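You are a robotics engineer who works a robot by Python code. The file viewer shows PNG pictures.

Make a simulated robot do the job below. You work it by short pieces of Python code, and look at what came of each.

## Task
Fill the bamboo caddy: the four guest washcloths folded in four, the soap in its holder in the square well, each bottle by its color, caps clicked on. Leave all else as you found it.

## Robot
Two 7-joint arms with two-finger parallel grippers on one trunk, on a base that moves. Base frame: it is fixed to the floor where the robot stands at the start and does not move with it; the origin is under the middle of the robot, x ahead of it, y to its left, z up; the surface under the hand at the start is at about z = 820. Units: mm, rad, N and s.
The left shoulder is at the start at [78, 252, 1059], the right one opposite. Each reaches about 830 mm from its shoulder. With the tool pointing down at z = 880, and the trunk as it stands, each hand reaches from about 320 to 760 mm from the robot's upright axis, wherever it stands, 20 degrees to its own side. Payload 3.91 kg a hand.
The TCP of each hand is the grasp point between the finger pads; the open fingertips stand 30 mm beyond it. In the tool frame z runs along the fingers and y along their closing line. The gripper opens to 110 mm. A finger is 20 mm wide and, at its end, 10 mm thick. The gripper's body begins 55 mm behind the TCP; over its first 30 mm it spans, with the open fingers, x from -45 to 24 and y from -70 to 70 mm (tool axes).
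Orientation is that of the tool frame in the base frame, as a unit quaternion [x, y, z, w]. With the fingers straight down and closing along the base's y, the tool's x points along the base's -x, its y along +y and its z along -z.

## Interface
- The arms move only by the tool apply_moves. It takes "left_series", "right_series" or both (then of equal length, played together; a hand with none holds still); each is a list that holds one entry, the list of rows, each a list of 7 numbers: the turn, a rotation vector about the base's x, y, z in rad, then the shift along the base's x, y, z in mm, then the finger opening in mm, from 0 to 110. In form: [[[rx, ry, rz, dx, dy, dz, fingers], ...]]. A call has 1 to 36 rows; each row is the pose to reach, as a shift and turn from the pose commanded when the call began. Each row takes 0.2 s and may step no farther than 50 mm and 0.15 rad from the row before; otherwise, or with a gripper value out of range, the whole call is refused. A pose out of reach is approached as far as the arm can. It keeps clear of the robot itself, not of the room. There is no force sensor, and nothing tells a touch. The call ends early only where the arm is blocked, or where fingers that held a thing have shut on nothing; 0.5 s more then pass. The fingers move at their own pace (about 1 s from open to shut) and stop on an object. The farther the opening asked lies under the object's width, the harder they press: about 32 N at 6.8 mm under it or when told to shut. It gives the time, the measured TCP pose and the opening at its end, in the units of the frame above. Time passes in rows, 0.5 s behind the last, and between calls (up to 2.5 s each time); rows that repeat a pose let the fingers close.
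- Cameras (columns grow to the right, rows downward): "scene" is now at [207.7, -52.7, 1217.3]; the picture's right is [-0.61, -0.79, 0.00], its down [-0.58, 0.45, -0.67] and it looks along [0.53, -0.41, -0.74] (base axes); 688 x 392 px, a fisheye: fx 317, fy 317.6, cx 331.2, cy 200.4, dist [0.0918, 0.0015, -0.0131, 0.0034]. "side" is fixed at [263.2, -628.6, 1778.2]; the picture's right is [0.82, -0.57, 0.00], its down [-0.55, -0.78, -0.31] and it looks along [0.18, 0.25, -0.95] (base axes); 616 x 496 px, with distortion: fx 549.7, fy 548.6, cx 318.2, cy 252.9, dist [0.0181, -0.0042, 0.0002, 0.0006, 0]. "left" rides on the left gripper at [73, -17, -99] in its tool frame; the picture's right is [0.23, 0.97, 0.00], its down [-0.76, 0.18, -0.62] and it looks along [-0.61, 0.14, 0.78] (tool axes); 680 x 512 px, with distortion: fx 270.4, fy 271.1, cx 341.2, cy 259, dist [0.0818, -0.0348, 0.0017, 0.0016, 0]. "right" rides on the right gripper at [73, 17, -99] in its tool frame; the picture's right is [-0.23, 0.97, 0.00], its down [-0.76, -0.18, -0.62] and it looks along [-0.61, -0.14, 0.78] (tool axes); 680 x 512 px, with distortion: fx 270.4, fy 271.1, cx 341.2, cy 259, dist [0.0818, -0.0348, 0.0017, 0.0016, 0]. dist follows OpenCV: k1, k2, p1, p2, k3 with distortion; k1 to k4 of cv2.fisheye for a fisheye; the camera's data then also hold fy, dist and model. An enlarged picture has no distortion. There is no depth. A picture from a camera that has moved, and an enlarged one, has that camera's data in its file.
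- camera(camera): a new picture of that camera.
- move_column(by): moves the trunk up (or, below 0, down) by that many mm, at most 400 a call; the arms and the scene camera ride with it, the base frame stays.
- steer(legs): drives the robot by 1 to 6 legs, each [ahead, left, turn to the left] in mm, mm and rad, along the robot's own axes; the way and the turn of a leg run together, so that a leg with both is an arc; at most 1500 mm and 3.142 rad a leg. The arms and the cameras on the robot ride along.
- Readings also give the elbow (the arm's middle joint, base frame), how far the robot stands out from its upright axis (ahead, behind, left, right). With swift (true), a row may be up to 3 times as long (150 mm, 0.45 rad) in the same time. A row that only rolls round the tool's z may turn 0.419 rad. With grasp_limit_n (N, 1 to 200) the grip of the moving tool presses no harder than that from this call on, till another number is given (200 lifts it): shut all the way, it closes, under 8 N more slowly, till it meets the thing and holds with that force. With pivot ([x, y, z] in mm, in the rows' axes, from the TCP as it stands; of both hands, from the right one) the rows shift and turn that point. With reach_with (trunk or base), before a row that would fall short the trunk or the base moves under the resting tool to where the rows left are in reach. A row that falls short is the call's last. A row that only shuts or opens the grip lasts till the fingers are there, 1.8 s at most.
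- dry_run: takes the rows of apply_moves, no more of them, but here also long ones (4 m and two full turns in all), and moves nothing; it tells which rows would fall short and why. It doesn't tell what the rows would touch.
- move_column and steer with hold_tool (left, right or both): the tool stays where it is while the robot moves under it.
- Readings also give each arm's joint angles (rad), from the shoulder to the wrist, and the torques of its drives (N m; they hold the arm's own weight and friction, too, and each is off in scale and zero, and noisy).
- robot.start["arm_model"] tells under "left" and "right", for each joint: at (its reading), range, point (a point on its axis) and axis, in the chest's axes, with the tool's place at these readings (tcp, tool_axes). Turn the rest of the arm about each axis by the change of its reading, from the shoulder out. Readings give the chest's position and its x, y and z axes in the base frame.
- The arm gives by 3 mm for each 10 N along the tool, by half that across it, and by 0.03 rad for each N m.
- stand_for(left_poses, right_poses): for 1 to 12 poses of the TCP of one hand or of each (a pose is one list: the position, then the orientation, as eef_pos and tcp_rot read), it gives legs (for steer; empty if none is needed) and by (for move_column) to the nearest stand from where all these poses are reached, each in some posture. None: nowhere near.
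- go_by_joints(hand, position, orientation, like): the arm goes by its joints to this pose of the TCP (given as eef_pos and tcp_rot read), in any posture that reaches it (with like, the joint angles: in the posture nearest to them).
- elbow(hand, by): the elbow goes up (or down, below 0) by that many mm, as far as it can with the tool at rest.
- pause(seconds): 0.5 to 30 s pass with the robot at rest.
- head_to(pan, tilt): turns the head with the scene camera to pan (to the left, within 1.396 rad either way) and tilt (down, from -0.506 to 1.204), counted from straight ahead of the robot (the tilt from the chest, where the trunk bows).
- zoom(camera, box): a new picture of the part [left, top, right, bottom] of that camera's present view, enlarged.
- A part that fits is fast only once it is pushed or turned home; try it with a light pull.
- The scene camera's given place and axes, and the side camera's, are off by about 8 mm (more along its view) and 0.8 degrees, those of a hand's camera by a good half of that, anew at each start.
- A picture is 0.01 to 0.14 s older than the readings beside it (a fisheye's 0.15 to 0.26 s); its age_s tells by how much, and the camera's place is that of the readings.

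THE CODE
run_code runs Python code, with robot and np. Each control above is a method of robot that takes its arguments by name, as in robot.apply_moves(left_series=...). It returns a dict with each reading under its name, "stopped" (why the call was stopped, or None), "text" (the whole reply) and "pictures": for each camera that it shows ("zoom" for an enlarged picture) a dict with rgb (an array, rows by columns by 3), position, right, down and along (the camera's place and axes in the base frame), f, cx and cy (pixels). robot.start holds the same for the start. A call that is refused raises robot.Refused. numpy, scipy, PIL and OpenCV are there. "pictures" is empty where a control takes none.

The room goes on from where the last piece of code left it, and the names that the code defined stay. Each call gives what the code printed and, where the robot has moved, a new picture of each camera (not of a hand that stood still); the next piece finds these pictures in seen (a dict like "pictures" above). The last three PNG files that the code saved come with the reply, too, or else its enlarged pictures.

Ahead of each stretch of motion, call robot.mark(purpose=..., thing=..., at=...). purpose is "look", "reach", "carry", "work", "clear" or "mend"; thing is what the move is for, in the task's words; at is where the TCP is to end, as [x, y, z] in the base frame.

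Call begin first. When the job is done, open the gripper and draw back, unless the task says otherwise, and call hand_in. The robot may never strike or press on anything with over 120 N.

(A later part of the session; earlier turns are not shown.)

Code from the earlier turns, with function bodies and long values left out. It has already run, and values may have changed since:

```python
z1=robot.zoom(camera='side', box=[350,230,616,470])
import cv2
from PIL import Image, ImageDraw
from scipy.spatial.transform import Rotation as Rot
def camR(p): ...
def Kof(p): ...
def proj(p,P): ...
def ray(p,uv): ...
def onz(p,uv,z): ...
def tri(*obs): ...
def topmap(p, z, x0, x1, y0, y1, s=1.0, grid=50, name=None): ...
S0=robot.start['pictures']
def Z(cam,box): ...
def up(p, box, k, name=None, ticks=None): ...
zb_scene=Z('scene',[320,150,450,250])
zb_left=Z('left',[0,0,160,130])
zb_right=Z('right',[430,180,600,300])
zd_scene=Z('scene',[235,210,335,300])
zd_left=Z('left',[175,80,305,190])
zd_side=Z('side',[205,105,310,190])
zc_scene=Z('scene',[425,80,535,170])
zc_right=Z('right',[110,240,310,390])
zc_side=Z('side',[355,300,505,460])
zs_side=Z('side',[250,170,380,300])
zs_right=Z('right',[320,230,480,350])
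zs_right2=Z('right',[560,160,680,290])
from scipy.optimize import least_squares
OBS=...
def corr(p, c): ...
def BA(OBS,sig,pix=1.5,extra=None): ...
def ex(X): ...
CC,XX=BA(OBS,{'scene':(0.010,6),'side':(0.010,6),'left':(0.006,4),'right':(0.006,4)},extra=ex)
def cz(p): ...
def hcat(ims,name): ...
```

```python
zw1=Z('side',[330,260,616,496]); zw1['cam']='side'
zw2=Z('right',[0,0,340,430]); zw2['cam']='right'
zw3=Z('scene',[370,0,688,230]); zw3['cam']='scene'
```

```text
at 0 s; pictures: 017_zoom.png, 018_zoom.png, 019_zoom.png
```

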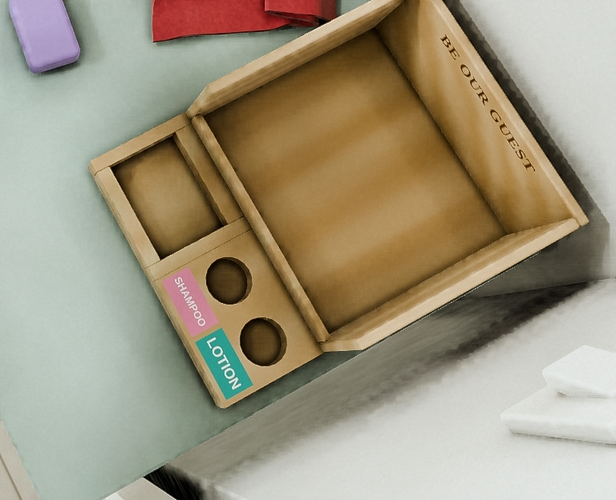

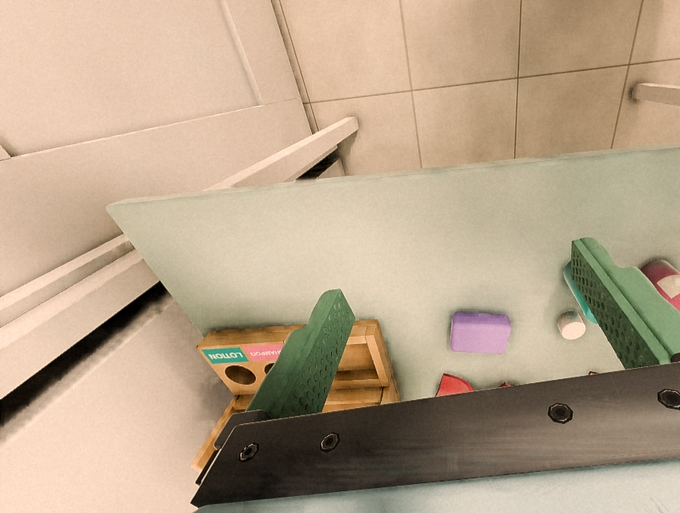

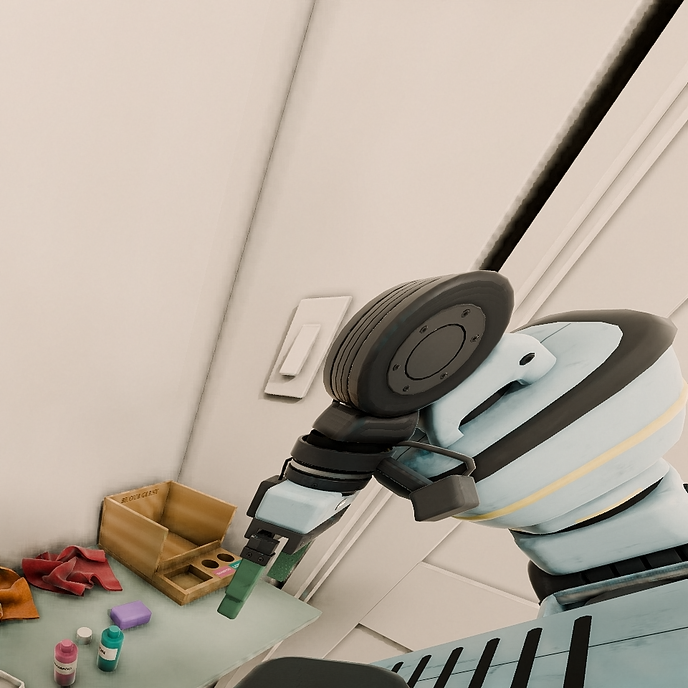

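```python
zA=z1['pictures']['zoom']; zA['cam']='side'
print('switch',tri((cz(zw3),(303,398)),(cz(zw1),(508,431))))
print('rocker',tri((cz(zw3),(294,377)),(cz(zw1),(547,378))))
def vline(obs):
    A=[];b=[]
    for p,uv in obs:
        v=ray(p,uv); n=np.array([-v[1],v[0]]); n/=np.linalg.norm(n); A.append(n); b.append(n@p['position'][:2])
    return np.linalg.lstsq(np.array(A),np.array(b),rcond=None)[0]
print('wall corner',vline([(cz(zw3),(313,15)),(cz(zw3),(190,435)),(cz(zw1),(470,297)),(cz(zw1),(610,279))]))
print('R wall front top',tri((cz(zc_scene),(536,43)),(cz(zA),(341,406))))
print('L wall front top',tri((cz(zc_scene),(181,160)),(cz(zA),(192,155))))
print('divider R top',tri((cz(zc_scene),(447,215)),(cz(zc_side),(465,376))))
print('back R top',tri((cz(S0['scene']),(457,43)),(cz(zA),(561,280))))
print('back L top',tri((cz(S0['scene']),(391,54)),(cz(zA),(401,37))))
print('floor back R',onz(cz(zA),(481,291),824),'floor back L',onz(cz(zA),(354,91),824))
print('table FR',tri((cz(zw2),(107,207)),(cz(S0['scene']),(579,171))))
print('table FL',tri((cz(S0['left']),(524,103)),(cz(S0['side']),(146,83))))
print('table BL',onz(cz(S0['side']),(340,4),813.5))
print('caddy FL bottom',tri((cz(zc_scene),(248,555)),(cz(zc_right),(590,67))))
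print('well floor corner BR', [ (z,proj(cz(zc_scene),[483.9,-644.2,z]).round()) for z in (820,822,824,826)])
def circ(c,r,n=48):
    a=np.linspace(0,2*np.pi,n+1); return np.c_[c[0]+r*np.cos(a),c[1]+r*np.sin(a),np.full(n+1,c[2])]
def rect(c,l,w,ang):
    e=np.array([np.cos(ang),np.sin(ang),0]); f=np.array([-np.sin(ang),np.cos(ang),0]); c=np.array(c,float)
    return np.array([c+e*w/2*a+f*l/2*b for a,b in ((1,1),(1,-1),(-1,-1),(-1,1),(1,1))])
def over(p,curves,name=None,col=(255,255,0),k=1):
    im=np.ascontiguousarray(p['rgb']).copy()
    if k!=1: im=cv2.resize(im,None,fx=k,fy=k,interpolation=cv2.INTER_CUBIC)
    for c in curves:
        uv=(proj(p,c)+0.5)*k-0.5
        if np.abs(uv).max()>1e5: continue
        if len(uv)==1: cv2.drawMarker(im,tuple(int(round(a)) for a in uv[0]),(255,0,0),cv2.MARKER_CROSS,10,1)
        else: cv2.polylines(im,[np.round(uv*16).astype(np.int32)],False,col,1,cv2.LINE_AA,4)
    if name: Image.fromarray(im).save(name)
    return im
TZ=813.5
cur=[]
for c in (XX['pinktop'],XX['tealtop']):
    cur+=[circ([c[0],c[1],900],8),circ([c[0],c[1],888],8),circ([c[0],c[1],885],16),circ([c[0],c[1],TZ],16)]
c=XX['capB']; cur+=[circ([c[0],c[1],833],12.5),circ([c[0],c[1],TZ],12.5)]
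cur+=[rect([464,-429,838],66,44,-0.25),rect([464,-429,TZ],66,44,-0.25)]
hcat([over(cz(zb_scene),cur),over(cz(zs_side),cur)],'a.png'); hcat([over(cz(zb_left),cur),over(cz(zs_right),cur)],'b.png');
```

```text
switch (array([ 479.345, -811.187, 1111.928]), [1.9, 1.9])
rocker (array([ 504.267, -796.463, 1138.879]), [1.0, 1.0])
wall corner [ 692.267 -842.143]
R wall front top (array([ 487.885, -763.999,  935.044]), [0.6, 0.6])
L wall front top (array([ 514.042, -562.833,  936.891]), [0.9, 0.9])
divider R top (array([ 487.914, -754.244,  861.674]), [0.7, 0.7])
back R top (array([ 670.537, -790.113,  935.102]), [4.4, 4.4])
back L top (array([ 708.136, -581.823,  929.653]), [0.6, 0.6])
floor back R [ 668.871 -779.006  824.   ] floor back L [ 695.998 -590.294  824.   ]
table FR (array([ 244.511, -742.287,  814.134]), [0.8, 0.8])
table FL (array([365.74 , 141.21 , 817.011]), [0.3, 0.3])
table BL [809.869  77.854 813.5  ]
caddy FL bottom (array([ 425.269, -542.236,  817.733]), [0.6, 0.6])
well floor corner BR [(820, array([[276., 387.]])), (822, array([[278., 383.]])), (824, array([[279., 380.]])), (826, array([[281., 376.]]))]
at 0 s; pictures: a.png, b.png
```

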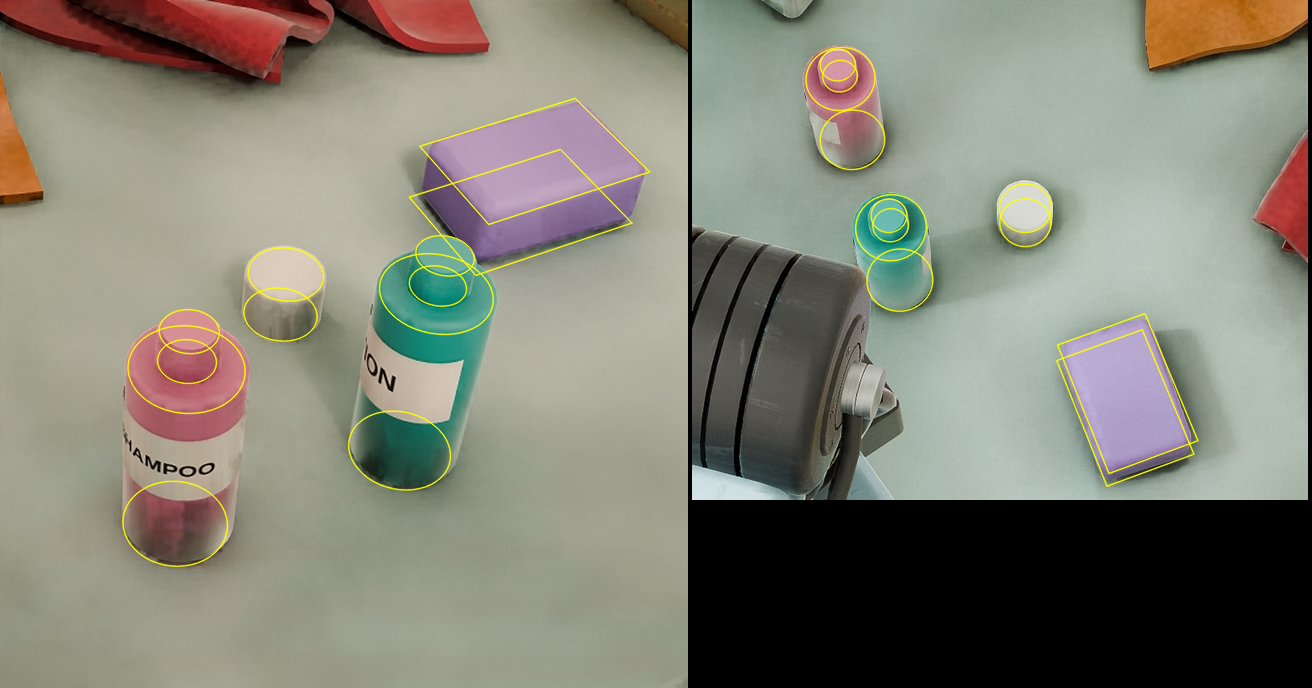

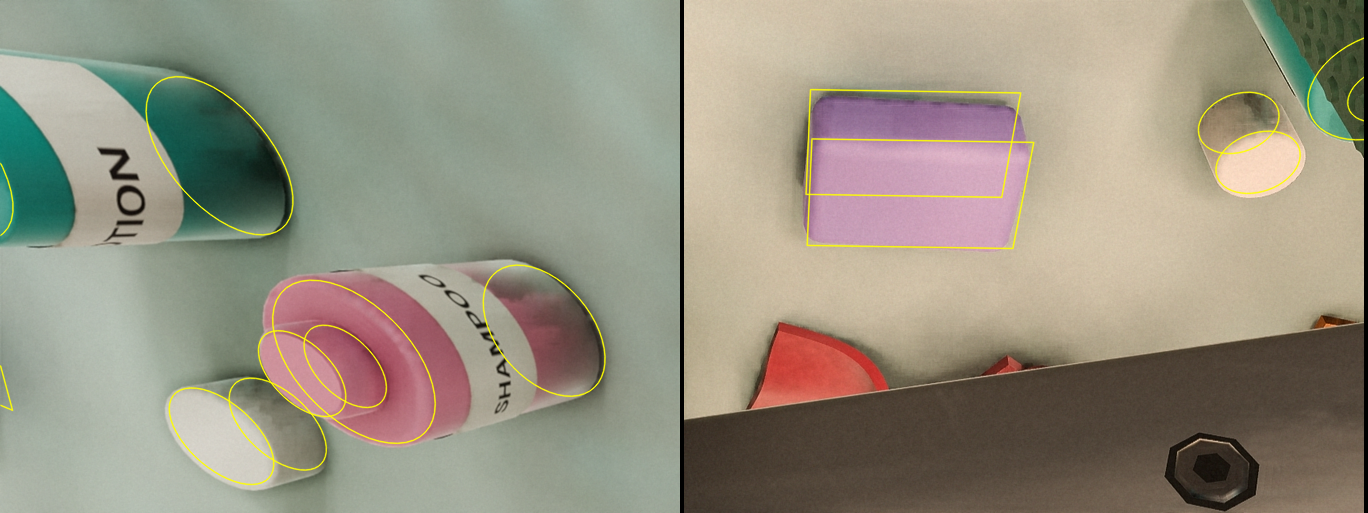

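```python
TZ=815.
def Z(cam,box):
    p=robot.zoom(camera=cam,box=[int(b) for b in box])['pictures']['zoom']; p['cam']=cam; return p
zo_side=Z('side',[315,60,450,195]); zr_side=Z('side',[370,155,505,290]); zbl_side=Z('side',[255,0,395,110])
zo_scene=Z('scene',[200,95,340,205]); zr_scene=Z('scene',[300,80,420,170]); zbl_scene=Z('scene',[105,145,225,265])
hcat([zo_side['rgb'],zo_scene['rgb']],'a.png');hcat([zr_side['rgb'],zr_scene['rgb']],'b.png');hcat([zbl_side['rgb'],zbl_scene['rgb']],'c.png');
```

```text
at 0 s; pictures: a.png, b.png, c.png
```

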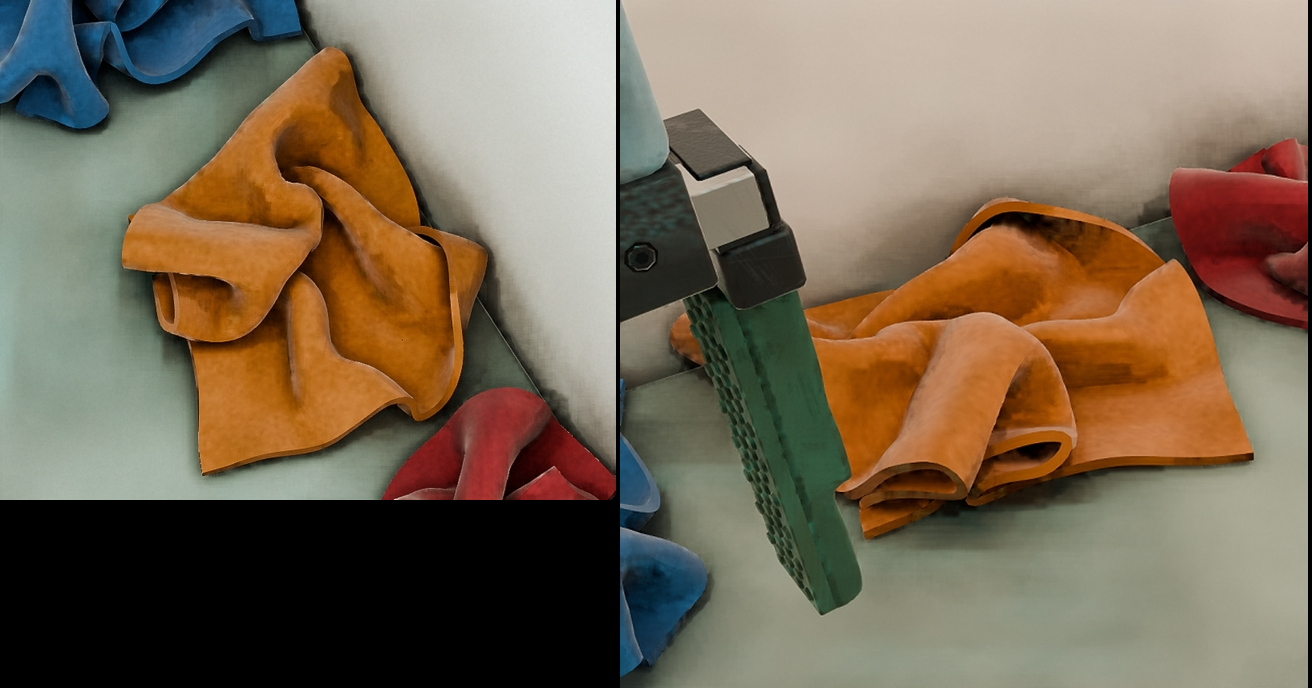

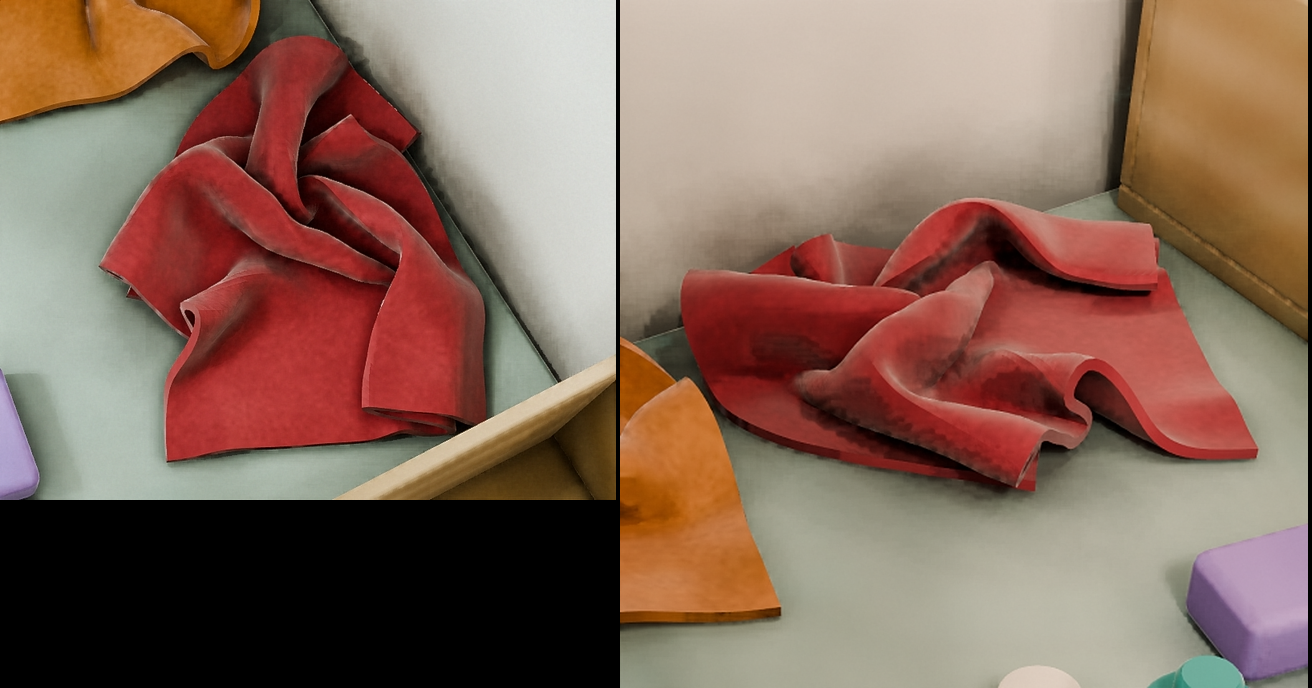

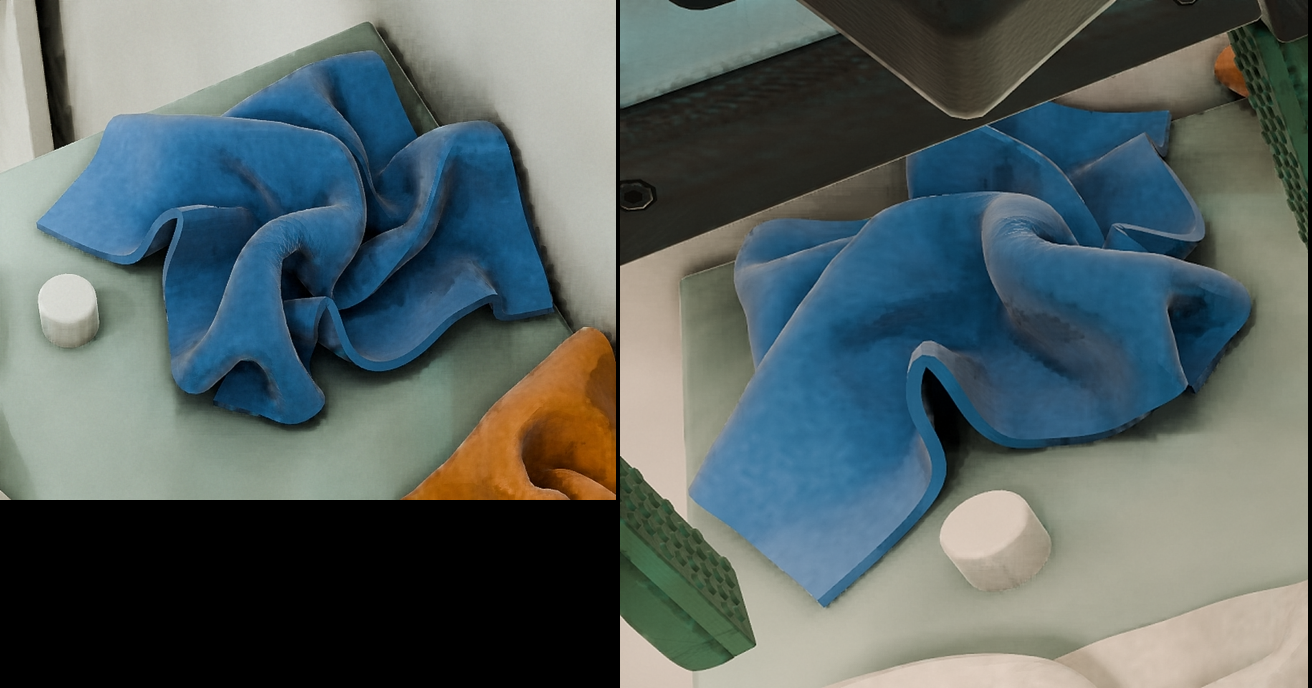

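```python
zwh_side=Z('side',[145,35,275,150]); zwh_scene=Z('scene',[115,245,275,392]); zwh_left=Z('left',[280,45,510,280])
```

```text
at 0 s; pictures: 026_zoom.png, 027_zoom.png, 028_zoom.png
```

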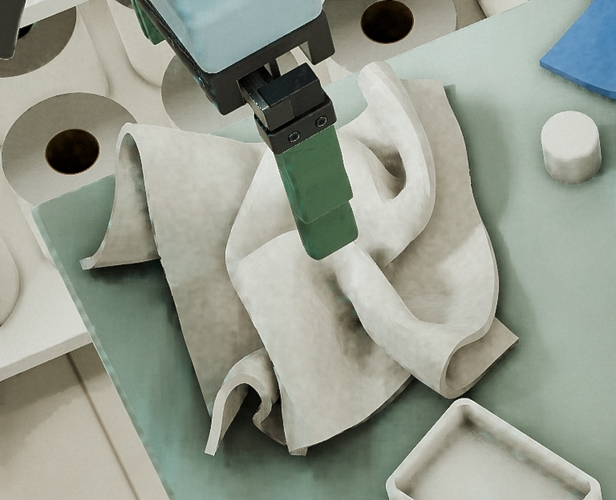

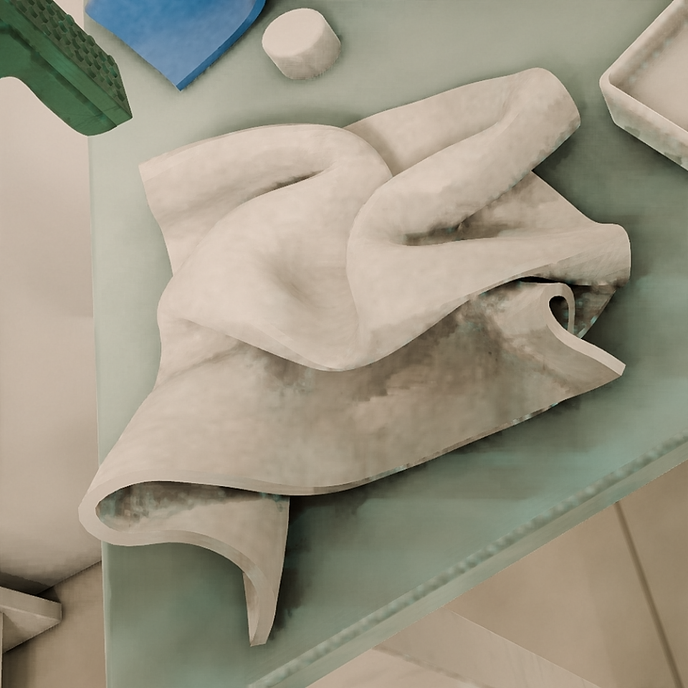

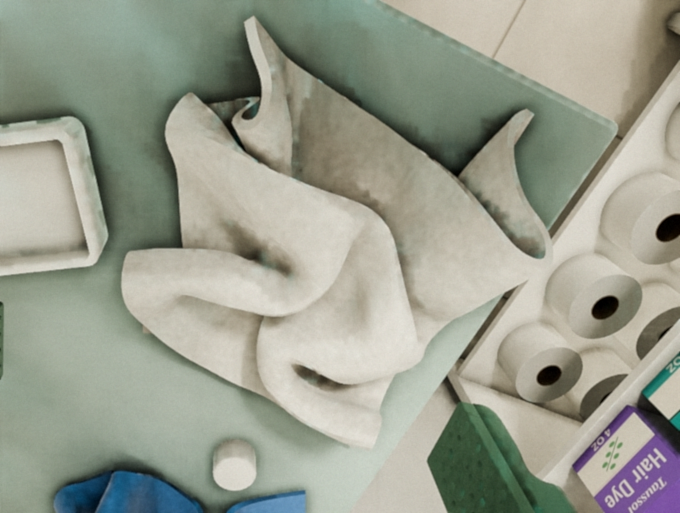

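```python
AM=robot.start['arm_model']
HD=-0.1367; U=np.array([np.cos(HD),np.sin(HD),0]); V=np.array([-np.sin(HD),np.cos(HD),0]); ZZ=np.array([0,0,1.]); O=np.array([366.,141.,0])
def W(u,v,z=0): return O+u*U+v*V+z*ZZ
def UV(P):
    P=np.asarray(P,float); d=P-O; return np.array([d@U,d@V,P[2]])
def fk(hand,q):
    m=AM[hand]; R=np.eye(3); t=np.zeros(3); pts=[]; axs=[]
    for i in range(7):
        p=np.array(m['point'][i]); a=np.array(m['axis'][i]); a=a/np.linalg.norm(a)
        pts.append(R@p+t); axs.append(R@a)
        Ri=Rot.from_rotvec(a*(q[i]-m['at'][i])).as_matrix()
        t=R@(p-Ri@p)+t; R=R@Ri
    Rt=Rot.from_matrix(np.array(m['tool_axes']).T).as_matrix()
    return R@np.array(m['tcp'])+t, R@Rt, np.array(pts), np.array(axs)
def chest(st): return np.array(st['chest position']), np.array(st['chest axes']).T
def ik(hand,P,Rt,ch,q0,iters=150,bias=None):
    c,Rc=ch; Pl=Rc.T@(np.array(P)-c); Rl=Rc.T@Rt; q=np.array(q0,float); rg=np.array(AM[hand]['range'])
    for it in range(iters):
        p,R,pts,axs=fk(hand,q)
        e=np.r_[(Pl-p)/300,Rot.from_matrix(Rl@R.T).as_rotvec()]
        if np.linalg.norm(e)<1e-3: break
        J=np.vstack([np.cross(axs,p-pts).T/300,axs.T]); free=np.ones(7)
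        for k in range(3):
            Jf=J*free; dq=Jf.T@np.linalg.solve(Jf@Jf.T+1e-3*np.eye(6),e)
            bad=((q+1e-6>=rg[:,1])&(dq>0))|((q-1e-6<=rg[:,0])&(dq<0))
            if not bad.any(): break
            free[bad]=0
        dq*=min(1,0.25/max(1e-9,np.abs(dq).max())); q=np.clip(q+dq,rg[:,0],rg[:,1])
    p,R,pts,axs=fk(hand,q)
    return q,float(np.linalg.norm(e)),pts@Rc.T+c
def RT(yaw=0.,tilt=0.,az=0.):
    # tool down; yaw about z from the table's axes (camera on the robot's side); fingers lean by tilt toward azimuth az (table axes)
    R0=Rot.from_rotvec([0,0,HD+yaw]).as_matrix()@np.diag([-1.,1,-1])
    d=np.cos(az)*U+np.sin(az)*V
    return Rot.from_rotvec(np.cross(d,ZZ)*tilt).as_matrix()@R0
for h in ('left','right'):
    p,R,pts,axs=fk(h,robot.start[h+'_joint angles']); c,Rc=chest(robot.start); print(h,Rc@p+c,(pts@Rc.T+c).round(0).tolist())
for n,P in dict(dish=[458.5,-125.3,848],pink=XX['pinktop'],teal=XX['tealtop'],capB=XX['capB'],capA=[595,18,834],soap=[464,-429,838],holeS=XX['holeS'],holeL=XX['holeL'],well=[460.2,-600.5,843],backR=[670,-790,935],backL=[708,-582,930],frontL=[514,-563,936],frontR=[488,-764,935],div=[488,-754,862],corner=[692,-842,0],sw=[479,-811,1112],rock=[504,-796,1139],robot=[0,0,0]).items(): print(n,UV(P).round(1))
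def pose(P,R): return list(map(float,P))+list(map(float,Rot.from_matrix(R).as_quat()))
print(robot.stand_for(right_poses=[pose([452,-731,890],RT()),pose([600,-675,1020],RT()),pose([458,-125,870],RT())],left_poses=[pose([595,18,850],RT()),pose([434,-240,930],RT()),pose([375,100,870],RT())])['text'])
```

```text
left [ 431.274  -23.868 1032.045] [[78.0, 182.0, 1059.0], [78.0, 252.0, 1059.0], [170.0, 268.0, 1092.0], [390.0, 277.0, 1176.0], [423.0, 183.0, 1198.0], [433.0, -25.0, 1222.0], [432.0, -24.0, 1167.0]]
right [ 294.729 -432.159 1008.133] [[78.0, -182.0, 1059.0], [78.0, -252.0, 1059.0], [67.0, -351.0, 1054.0], [68.0, -586.0, 1058.0], [151.0, -553.0, 1109.0], [296.0, -432.0, 1198.0], [295.0, -432.0, 1143.0]]
dish [ 127.9 -251.2  848. ]
pink [ 119.3 -368.1  900. ]
teal [ 107.8 -445.1  899.9]
capB [ 175.5 -446.4  834.3]
capA [243.6 -90.6 834. ]
soap [ 174.8 -551.3  838. ]
holeS [ 203.8 -800.6  842.8]
holeL [ 203.9 -852.1  842.6]
well [ 194.4 -721.7  843. ]
backR [ 428.  -880.9  935. ]
backL [ 437.3 -669.6  930. ]
frontL [ 242.6 -677.3  936. ]
frontR [ 244.2 -879.9  935. ]
div [ 242.8 -870.   862. ]
corner [ 456.9 -929.4    0. ]
sw [ 241.7 -927.7 1112. ]
rock [ 264.4 -909.5 1139. ]
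robot [-343.4 -189.6    0. ]
legs: [[75.0, -225.0, 0.0]]
by: 100.0
at 0 s; pictures: scene, side
```

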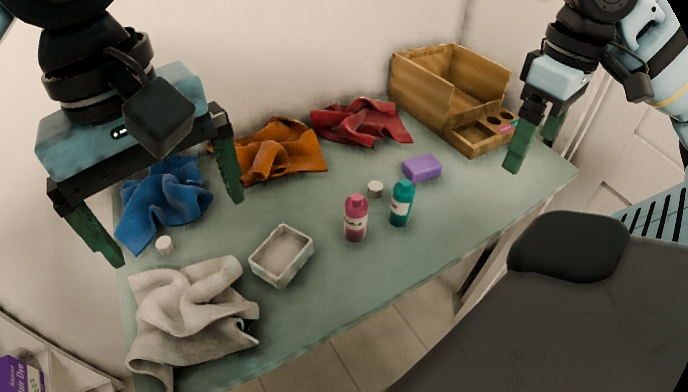

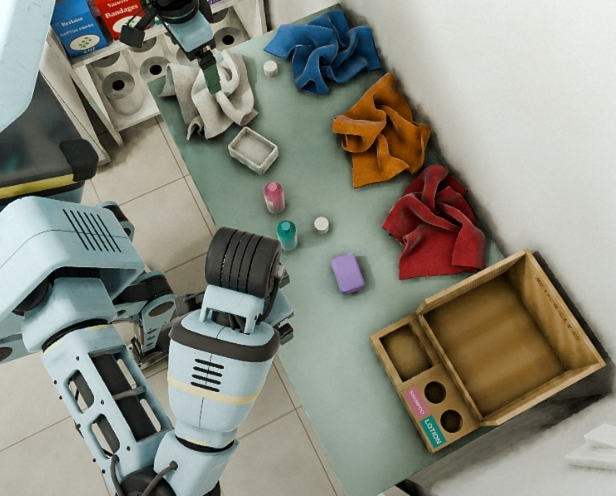

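```python
zsh_side=Z('side',[30,0,290,170]); zsh_left=Z('left',[430,0,680,440])
print(zsh_left['f'])
```

```text
316.2
at 0 s; pictures: 031_zoom.png, 032_zoom.png
```

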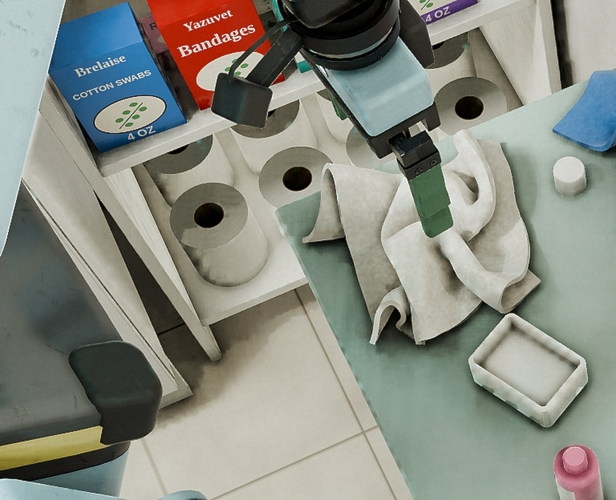

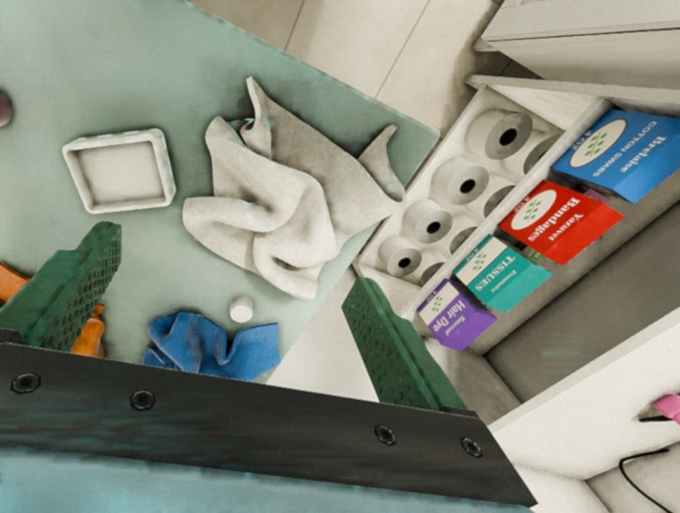

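```python
def tcp(st,h): return np.array(st[h+'_eef_pos'],float),Rot.from_quat(st[h+'_tcp_rot']).as_matrix()
def pads(P,R,op,z0=-30):
    out=[]
    for s in (1,-1):
        c=np.array([[10,s*op/2,z0],[10,s*op/2,30],[-10,s*op/2,30],[-10,s*op/2,z0]])
        out.append(c@R.T+P)
        c=np.array([[10,s*op/2,30],[10,s*(op/2+10),30],[-10,s*(op/2+10),30],[-10,s*op/2,30]])
        out.append(c@R.T+P)
    return out
zfR=[Z('right',[160,220,300,360]),Z('right',[430,170,590,320])]
zfL=[Z('left',[110,165,270,310]),Z('left',[420,215,560,360])]
hcat([over(p,pads(*tcp(robot.start,'right'),109.9)) for p in zfR],'a.png')
hcat([over(p,pads(*tcp(robot.start,'left'),109.9)) for p in zfL],'b.png');
```

```text
at 0 s; pictures: a.png, b.png
```

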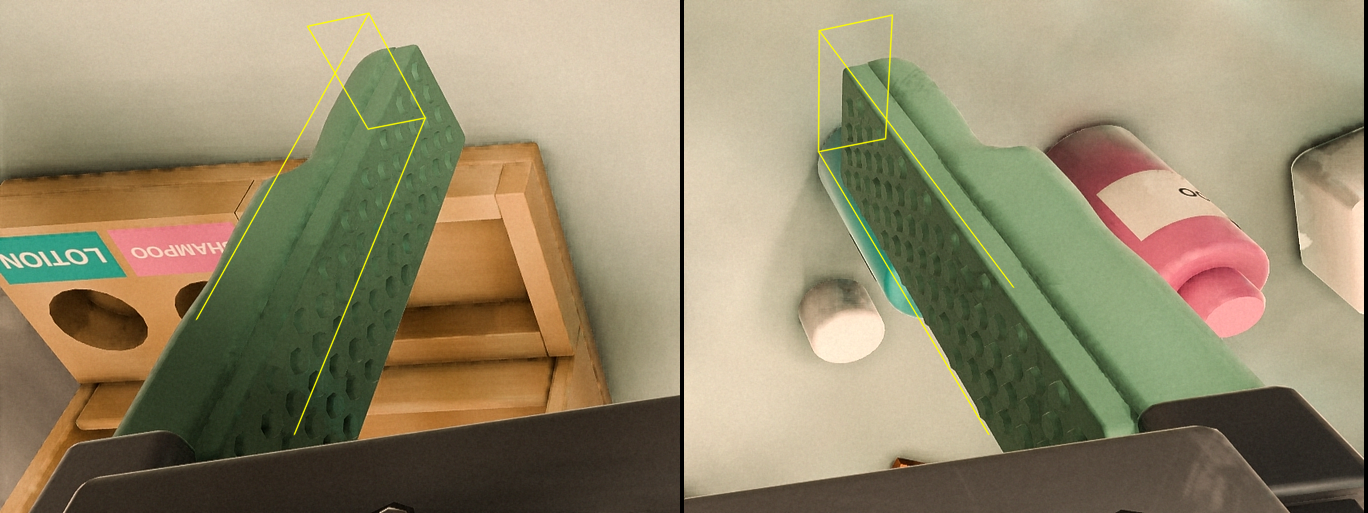

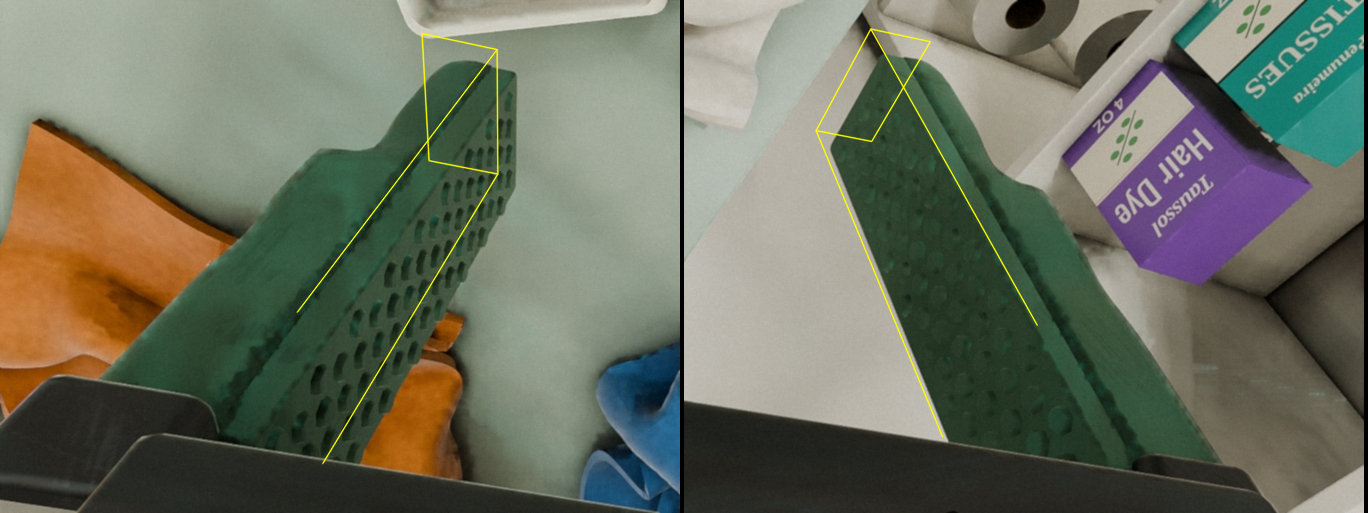

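```python
zgR=[Z('right',[110,310,290,440]),Z('right',[420,280,640,400])]
zgL=[Z('left',[60,270,290,390]),Z('left',[440,330,620,450])]
hcat([p['rgb'] for p in zgR],'a.png'); hcat([p['rgb'] for p in zgL],'b.png')
print('bandages box bottom-right corner',UV(tri((cz(zsh_side),(200,108)),(cz(zsh_left),(543,180)))[0]))
print('shelf board front corner',UV(tri((cz(zsh_side),(100,170)),(cz(zsh_left),(603,97)))[0]))
print('swab box corner',UV(tri((cz(zsh_side),(186,121)),(cz(zsh_left),(553,166)))[0]))
```

```text
bandages box bottom-right corner [-30.292 450.531 475.934]
shelf board front corner [-167.313  423.961  472.146]
swab box corner [-48.519 377.716 544.356]
at 0 s; pictures: a.png, b.png
```

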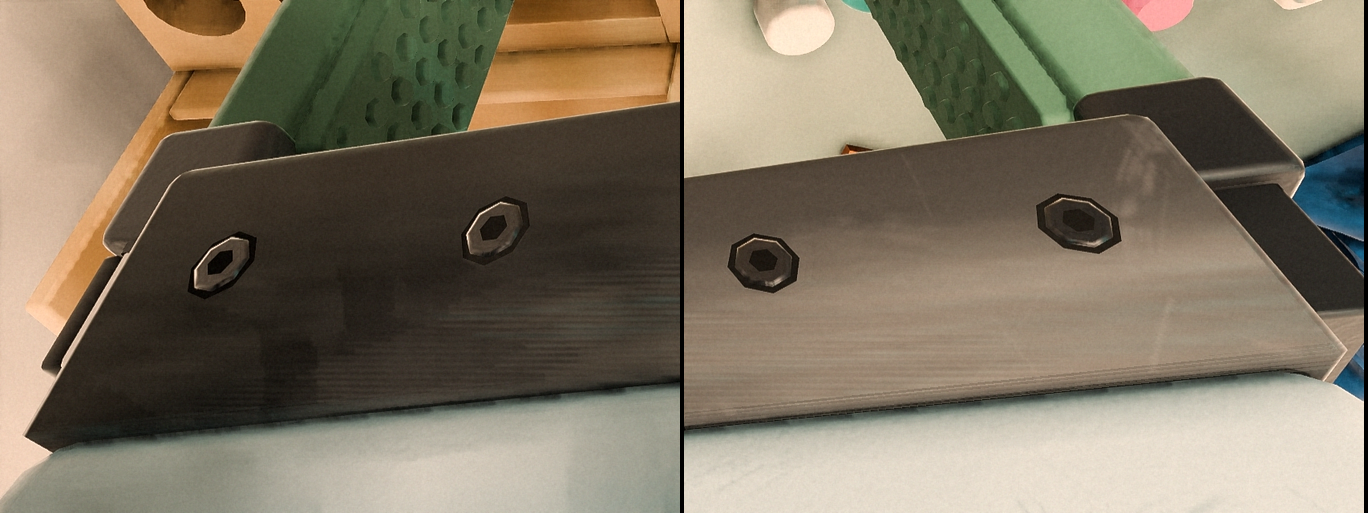

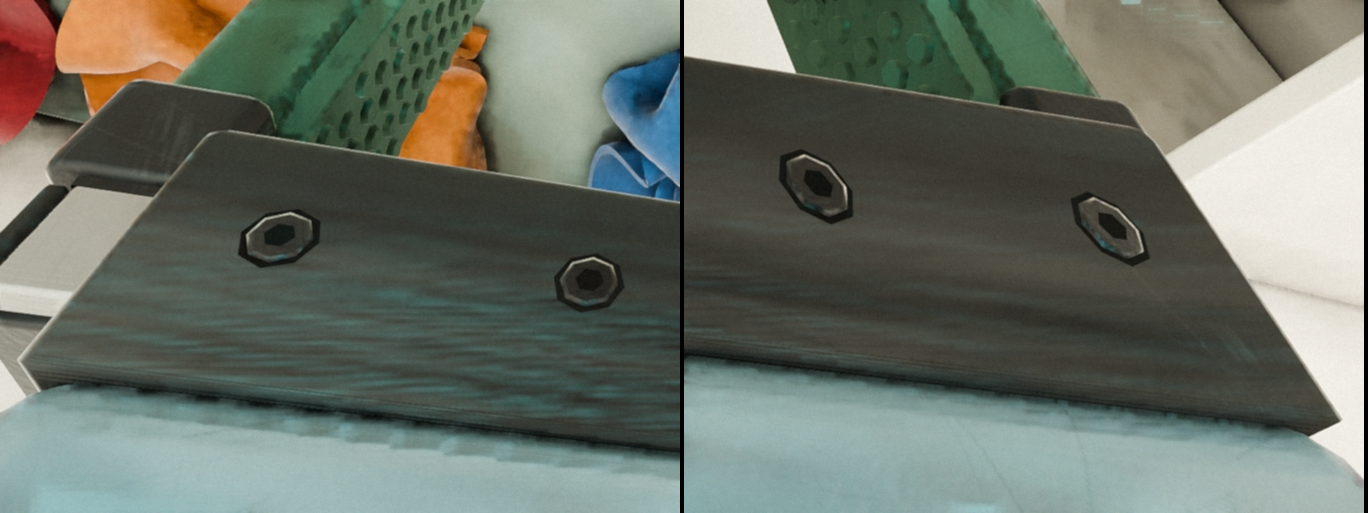

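```python
G={'right':[(zgR[0],(221,263),'s1',-1),(zgR[0],(495,229),'s2',-1),(zgR[1],(763-684,262),'s2',1),(zgR[1],(1078-684,221),'s1',1),(zgR[0],(25,434),'pc',-1),(zgR[1],(1346-684,350),'pc',1),
            (zfR[0],(416,44),'t+',-1),(zfR[0],(466,137),'t-',-1),(zfR[1],(160,67),'t+',1),(zfR[1],(157,180),'t-',1)],
   'left':[(zgL[0],(280,236),'s1',-1),(zgL[0],(590,281),'s2',-1),(zgL[1],(818-684,184),'s2',1),(zgL[1],(1112-684,227),'s1',1),(zgL[0],(19,360),'pc',-1),(zgL[1],(1341-684,419),'pc',1),
            (zfL[0],(517,72),'t+',-1),(zfL[0],(516,190),'t-',-1),(zfL[1],(884-684,54),'t+',1),(zfL[1],(830-684,147),'t-',1)]}
GL={'right':[(zfR[0],(358,438),'t-',-1),(zfR[1],(319,452),'t-',1)],'left':[(zfL[0],(364,452),'t-',-1),(zfL[1],(947-684,441),'t-',1)]}
def gfeat(g,n,s):
    return {'s1':[g[0],s*g[1],g[3]],'s2':[g[0],s*g[2],g[3]],'pc':[g[4],s*g[5],g[6]],'t+':[g[7],s*g[9],g[8]],'t-':[-g[7],s*g[9],g[8]]}[n]
def gres(C,g):
    r=[]
    for h in G:
        P,R=tcp(robot.start,h)
        for p,uv,n,s in G[h]: r+=list((proj(corr(p,C[h]),R@gfeat(g,n,s)+P)[0]-uv)/(2.5 if n[0]=='t' else 1.5))
        for p,uv,n,s in GL[h]:
            a=np.array(gfeat(g,n,s)); q=proj(corr(p,C[h]),np.array([a,a-[0,0,60]])@R.T+P); d=(q[1]-q[0])/np.linalg.norm(q[1]-q[0]); r.append(((uv[0]-q[0,0])*d[1]-(uv[1]-q[0,1])*d[0])/5)
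    r+=[(g[7]-9.5)/1,(g[8]-30)/1,(g[9]-55)/0.5]
    return r
g0=np.array([18,50,25,-62,18,60,-85,10,30,55.])
def f(x):
    C={'left':x[:6],'right':x[6:12]}
    return np.array(gres(C,x[12:])+list(x[:12]/np.tile([.006]*3+[4]*3,2)))
s=least_squares(f,np.r_[np.zeros(12),g0],x_scale='jac'); print(s.fun.round(1)); 
print('left',np.degrees(s.x[:3]),s.x[3:6]); print('right',np.degrees(s.x[6:9]),s.x[9:12]); print(s.x[12:])
GC={'left':s.x[:6].copy(),'right':s.x[6:12].copy()}; gfit=s.x[12:].copy()
```

```text
[ 0.2  0.  -0.  -0.3  0.2 -0.4  0.1  0.4 -0.2  0.3 -0.1 -0.   0.  -0.4 -0.1  0.6 -0.4  0.4 -0.  -0.6  0.2 -0.1  0.2  0.2  0.   0.1 -0.2  0.1  0.3 -0.2 -0.1
 -0.1 -0.1 -0.1 -0.1  0.1 -0.2 -0.2 -0.2 -0.5 -0.1  0.6  0.1 -0.5  0.1 -0.  -0.4  0.3 -0.9 -1.2 -0.4 -0.7 -0.1 -0.3 -1.4 -0.5 -1.  -1.  -1.1]
left [ 0.116 -0.294 -0.401] [-1.473 -2.677 -0.348]
right [-0.109 -0.485 -0.156] [-3.908 -4.128 -4.39 ]
[ 22.882  45.01   24.675 -62.542  22.056  54.151 -72.349   9.594  29.967  54.821]
at 0 s; pictures: none, as the robot has not moved
```

```python
def BA2(OBS,prior,pix=1.5,extra=None,show=True):
    cams=list(prior); names=list(OBS)
    X0=np.array([tri(*[(corr(p,prior[p['cam']][0]),uv) for p,uv in OBS[n]])[0] for n in names])
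    def f(x):
        C={c:x[6*i:6*i+6] for i,c in enumerate(cams)}; X=x[6*len(cams):].reshape(-1,3); r=[]
        for n,P in zip(names,X):
            for p,uv in OBS[n]:
                e=(proj(corr(p,C[p['cam']]),P)[0]-uv)/pix; r+=list(e/(1+(e@e)/4)**0.25)
        for c in cams: r+=list((C[c]-prior[c][0])/np.array([prior[c][1]]*3+[prior[c][2]]*3))
        if extra: r+=list(extra(dict(zip(names,X))))
        return np.array(r)
    s=least_squares(f,np.r_[np.concatenate([prior[c][0] for c in cams]),X0.ravel()],x_scale='jac')
    C={c:s.x[6*i:6*i+6] for i,c in enumerate(cams)}; X=dict(zip(names,s.x[6*len(cams):].reshape(-1,3)))
    if show:
        for n in names: print(n,X[n].round(1),UV(X[n]).round(1),[round(float(np.linalg.norm(proj(corr(p,C[p['cam']]),X[n])[0]-uv)),1) for p,uv in OBS[n]])
    for c in cams: print(c,np.degrees(C[c][:3]),C[c][3:])
    return C,X
CC,XX=BA2(OBS,{'scene':(np.zeros(6),0.010,8),'side':(np.zeros(6),0.010,8),'left':(GC['left'],0.004,2),'right':(GC['right'],0.004,2)},extra=ex)
def body(h,st):
    c,Rc=chest(st); p,R,pts,axs=fk(h,st[h+'_joint angles']); pts=pts@Rc.T+c; axs=axs@Rc.T; P,R=tcp(st,h); out=[]
    def c3(o,a,r):
        e=np.cross(a,[0.3,0.2,1]); e/=np.linalg.norm(e); f=np.cross(a,e); t=np.linspace(0,2*np.pi,49); return o+r*(np.outer(np.cos(t),e)+np.outer(np.sin(t),f))
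    out+=[c3(pts[5]+axs[5]*s,axs[5],45) for s in (-45,45)]
    for z in (-55,-85,-115): out.append(np.array([[24,70,z],[24,-70,z],[-45,-70,z],[-45,70,z],[24,70,z]])@R.T+P)
    out+=pads(P,R,st[h+'_opening'])
    return out
zl=Z('side',[90,0,270,110])
hcat([over(cz(zw3),body('right',robot.start)),over(cz(zl),body('left',robot.start))],'a.png')
over(cz(S0['side']),body('right',robot.start),'b.png',k=2); over(cz(S0['scene']),body('left',robot.start)+body('right',robot.start),'c.png',k=2);
```

```text
pinktop [ 431.9 -242.2  898.3] [ 117.5 -370.6  898.3] [1.1, 1.2, 1.1, 1.8, 1.2, 2.6]
tealtop [ 409.9 -317.5  898.4] [ 105.9 -448.2  898.4] [0.5, 0.9]
capB [ 477.1 -328.3  832.4] [ 174.  -449.8  832.4] [1.4, 1.0, 1.8, 1.1, 2.8]
orange [ 573.5 -298.4  815.5] [ 265.5 -407.1  815.5] [0.7, 2.4, 0.9]
red [ 532.9 -493.6  815.6] [ 251.8 -605.9  815.6] [1.8, 1.4]
dA [ 421.1 -102.   846.6] [  87.7 -233.3  846.6] [1.1, 1.1, 1.3, 3.0]
dB [ 445.5 -169.1  846.2] [ 121.1 -296.4  846.2] [1.8, 1.1, 1.6, 1.0]
dC [ 492.  -152.   845.3] [ 164.8 -273.1  845.3] [2.9, 6.4, 1.5, 1.7]
dD [467.5 -85.1 846.6] [ 131.4 -210.2  846.6] [0.5, 1.8, 1.5, 4.4]
LFR [ 400.6 -754.5  842. ] [ 156.3 -882.4  842. ] [1.0, 1.4]
LFL [ 407.3 -707.7  842.1] [ 156.5 -835.2  842.1] [0.3, 0.4]
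LBL [ 429.4 -710.5  842.4] [ 178.8 -834.9  842.4] [1.7, 1.2, 0.5]
LBR [ 423.5 -757.3  842.5] [ 179.4 -882.1  842.5] [1.0, 1.0]
SFL [ 413.9 -657.1  842. ] [ 156.2 -784.1  842. ] [0.4, 0.3]
SBL [ 436.8 -659.1  842.1] [ 179.1 -783.   842.1] [0.6, 0.5]
SBR [ 430.1 -706.7  842.1] [ 179.  -831.1  842.1] [1.0, 0.3, 1.0]
SFR [ 407.7 -704.4  841.8] [ 156.5 -831.9  841.8] [1.6, 1.6, 2.7]
holeS [ 456.7 -685.5  842.1] [ 202.5 -806.5  842.1] [0.4, 0.4]
holeL [ 449.7 -736.9  842. ] [ 202.6 -858.3  842. ] [1.0, 0.4, 1.0]
wFL [ 434.  -560.6  842.1] [ 163.  -685.8  842.1] [1.4, 1.6, 1.9]
wFR [ 422.1 -642.7  842.4] [ 162.4 -768.7  842.4] [0.7, 0.7]
wBR [ 482.2 -649.7  842. ] [ 222.9 -767.5  842. ] [4.1, 1.5]
wBL [ 494.  -568.8  841.8] [ 223.5 -685.7  841.8] [1.3, 0.9]
scene [ 0.106 -0.612 -0.02 ] [-18.544   1.728  -0.526]
side [-0.087 -0.386 -0.095] [ 3.202 -3.201 -7.408]
left [ 0.088 -0.478 -0.47 ] [-2.854 -3.777 -1.064]
right [-0.148 -0.352 -0.019] [-3.151 -4.366 -4.159]
at 0 s; pictures: a.png, b.png, c.png
```

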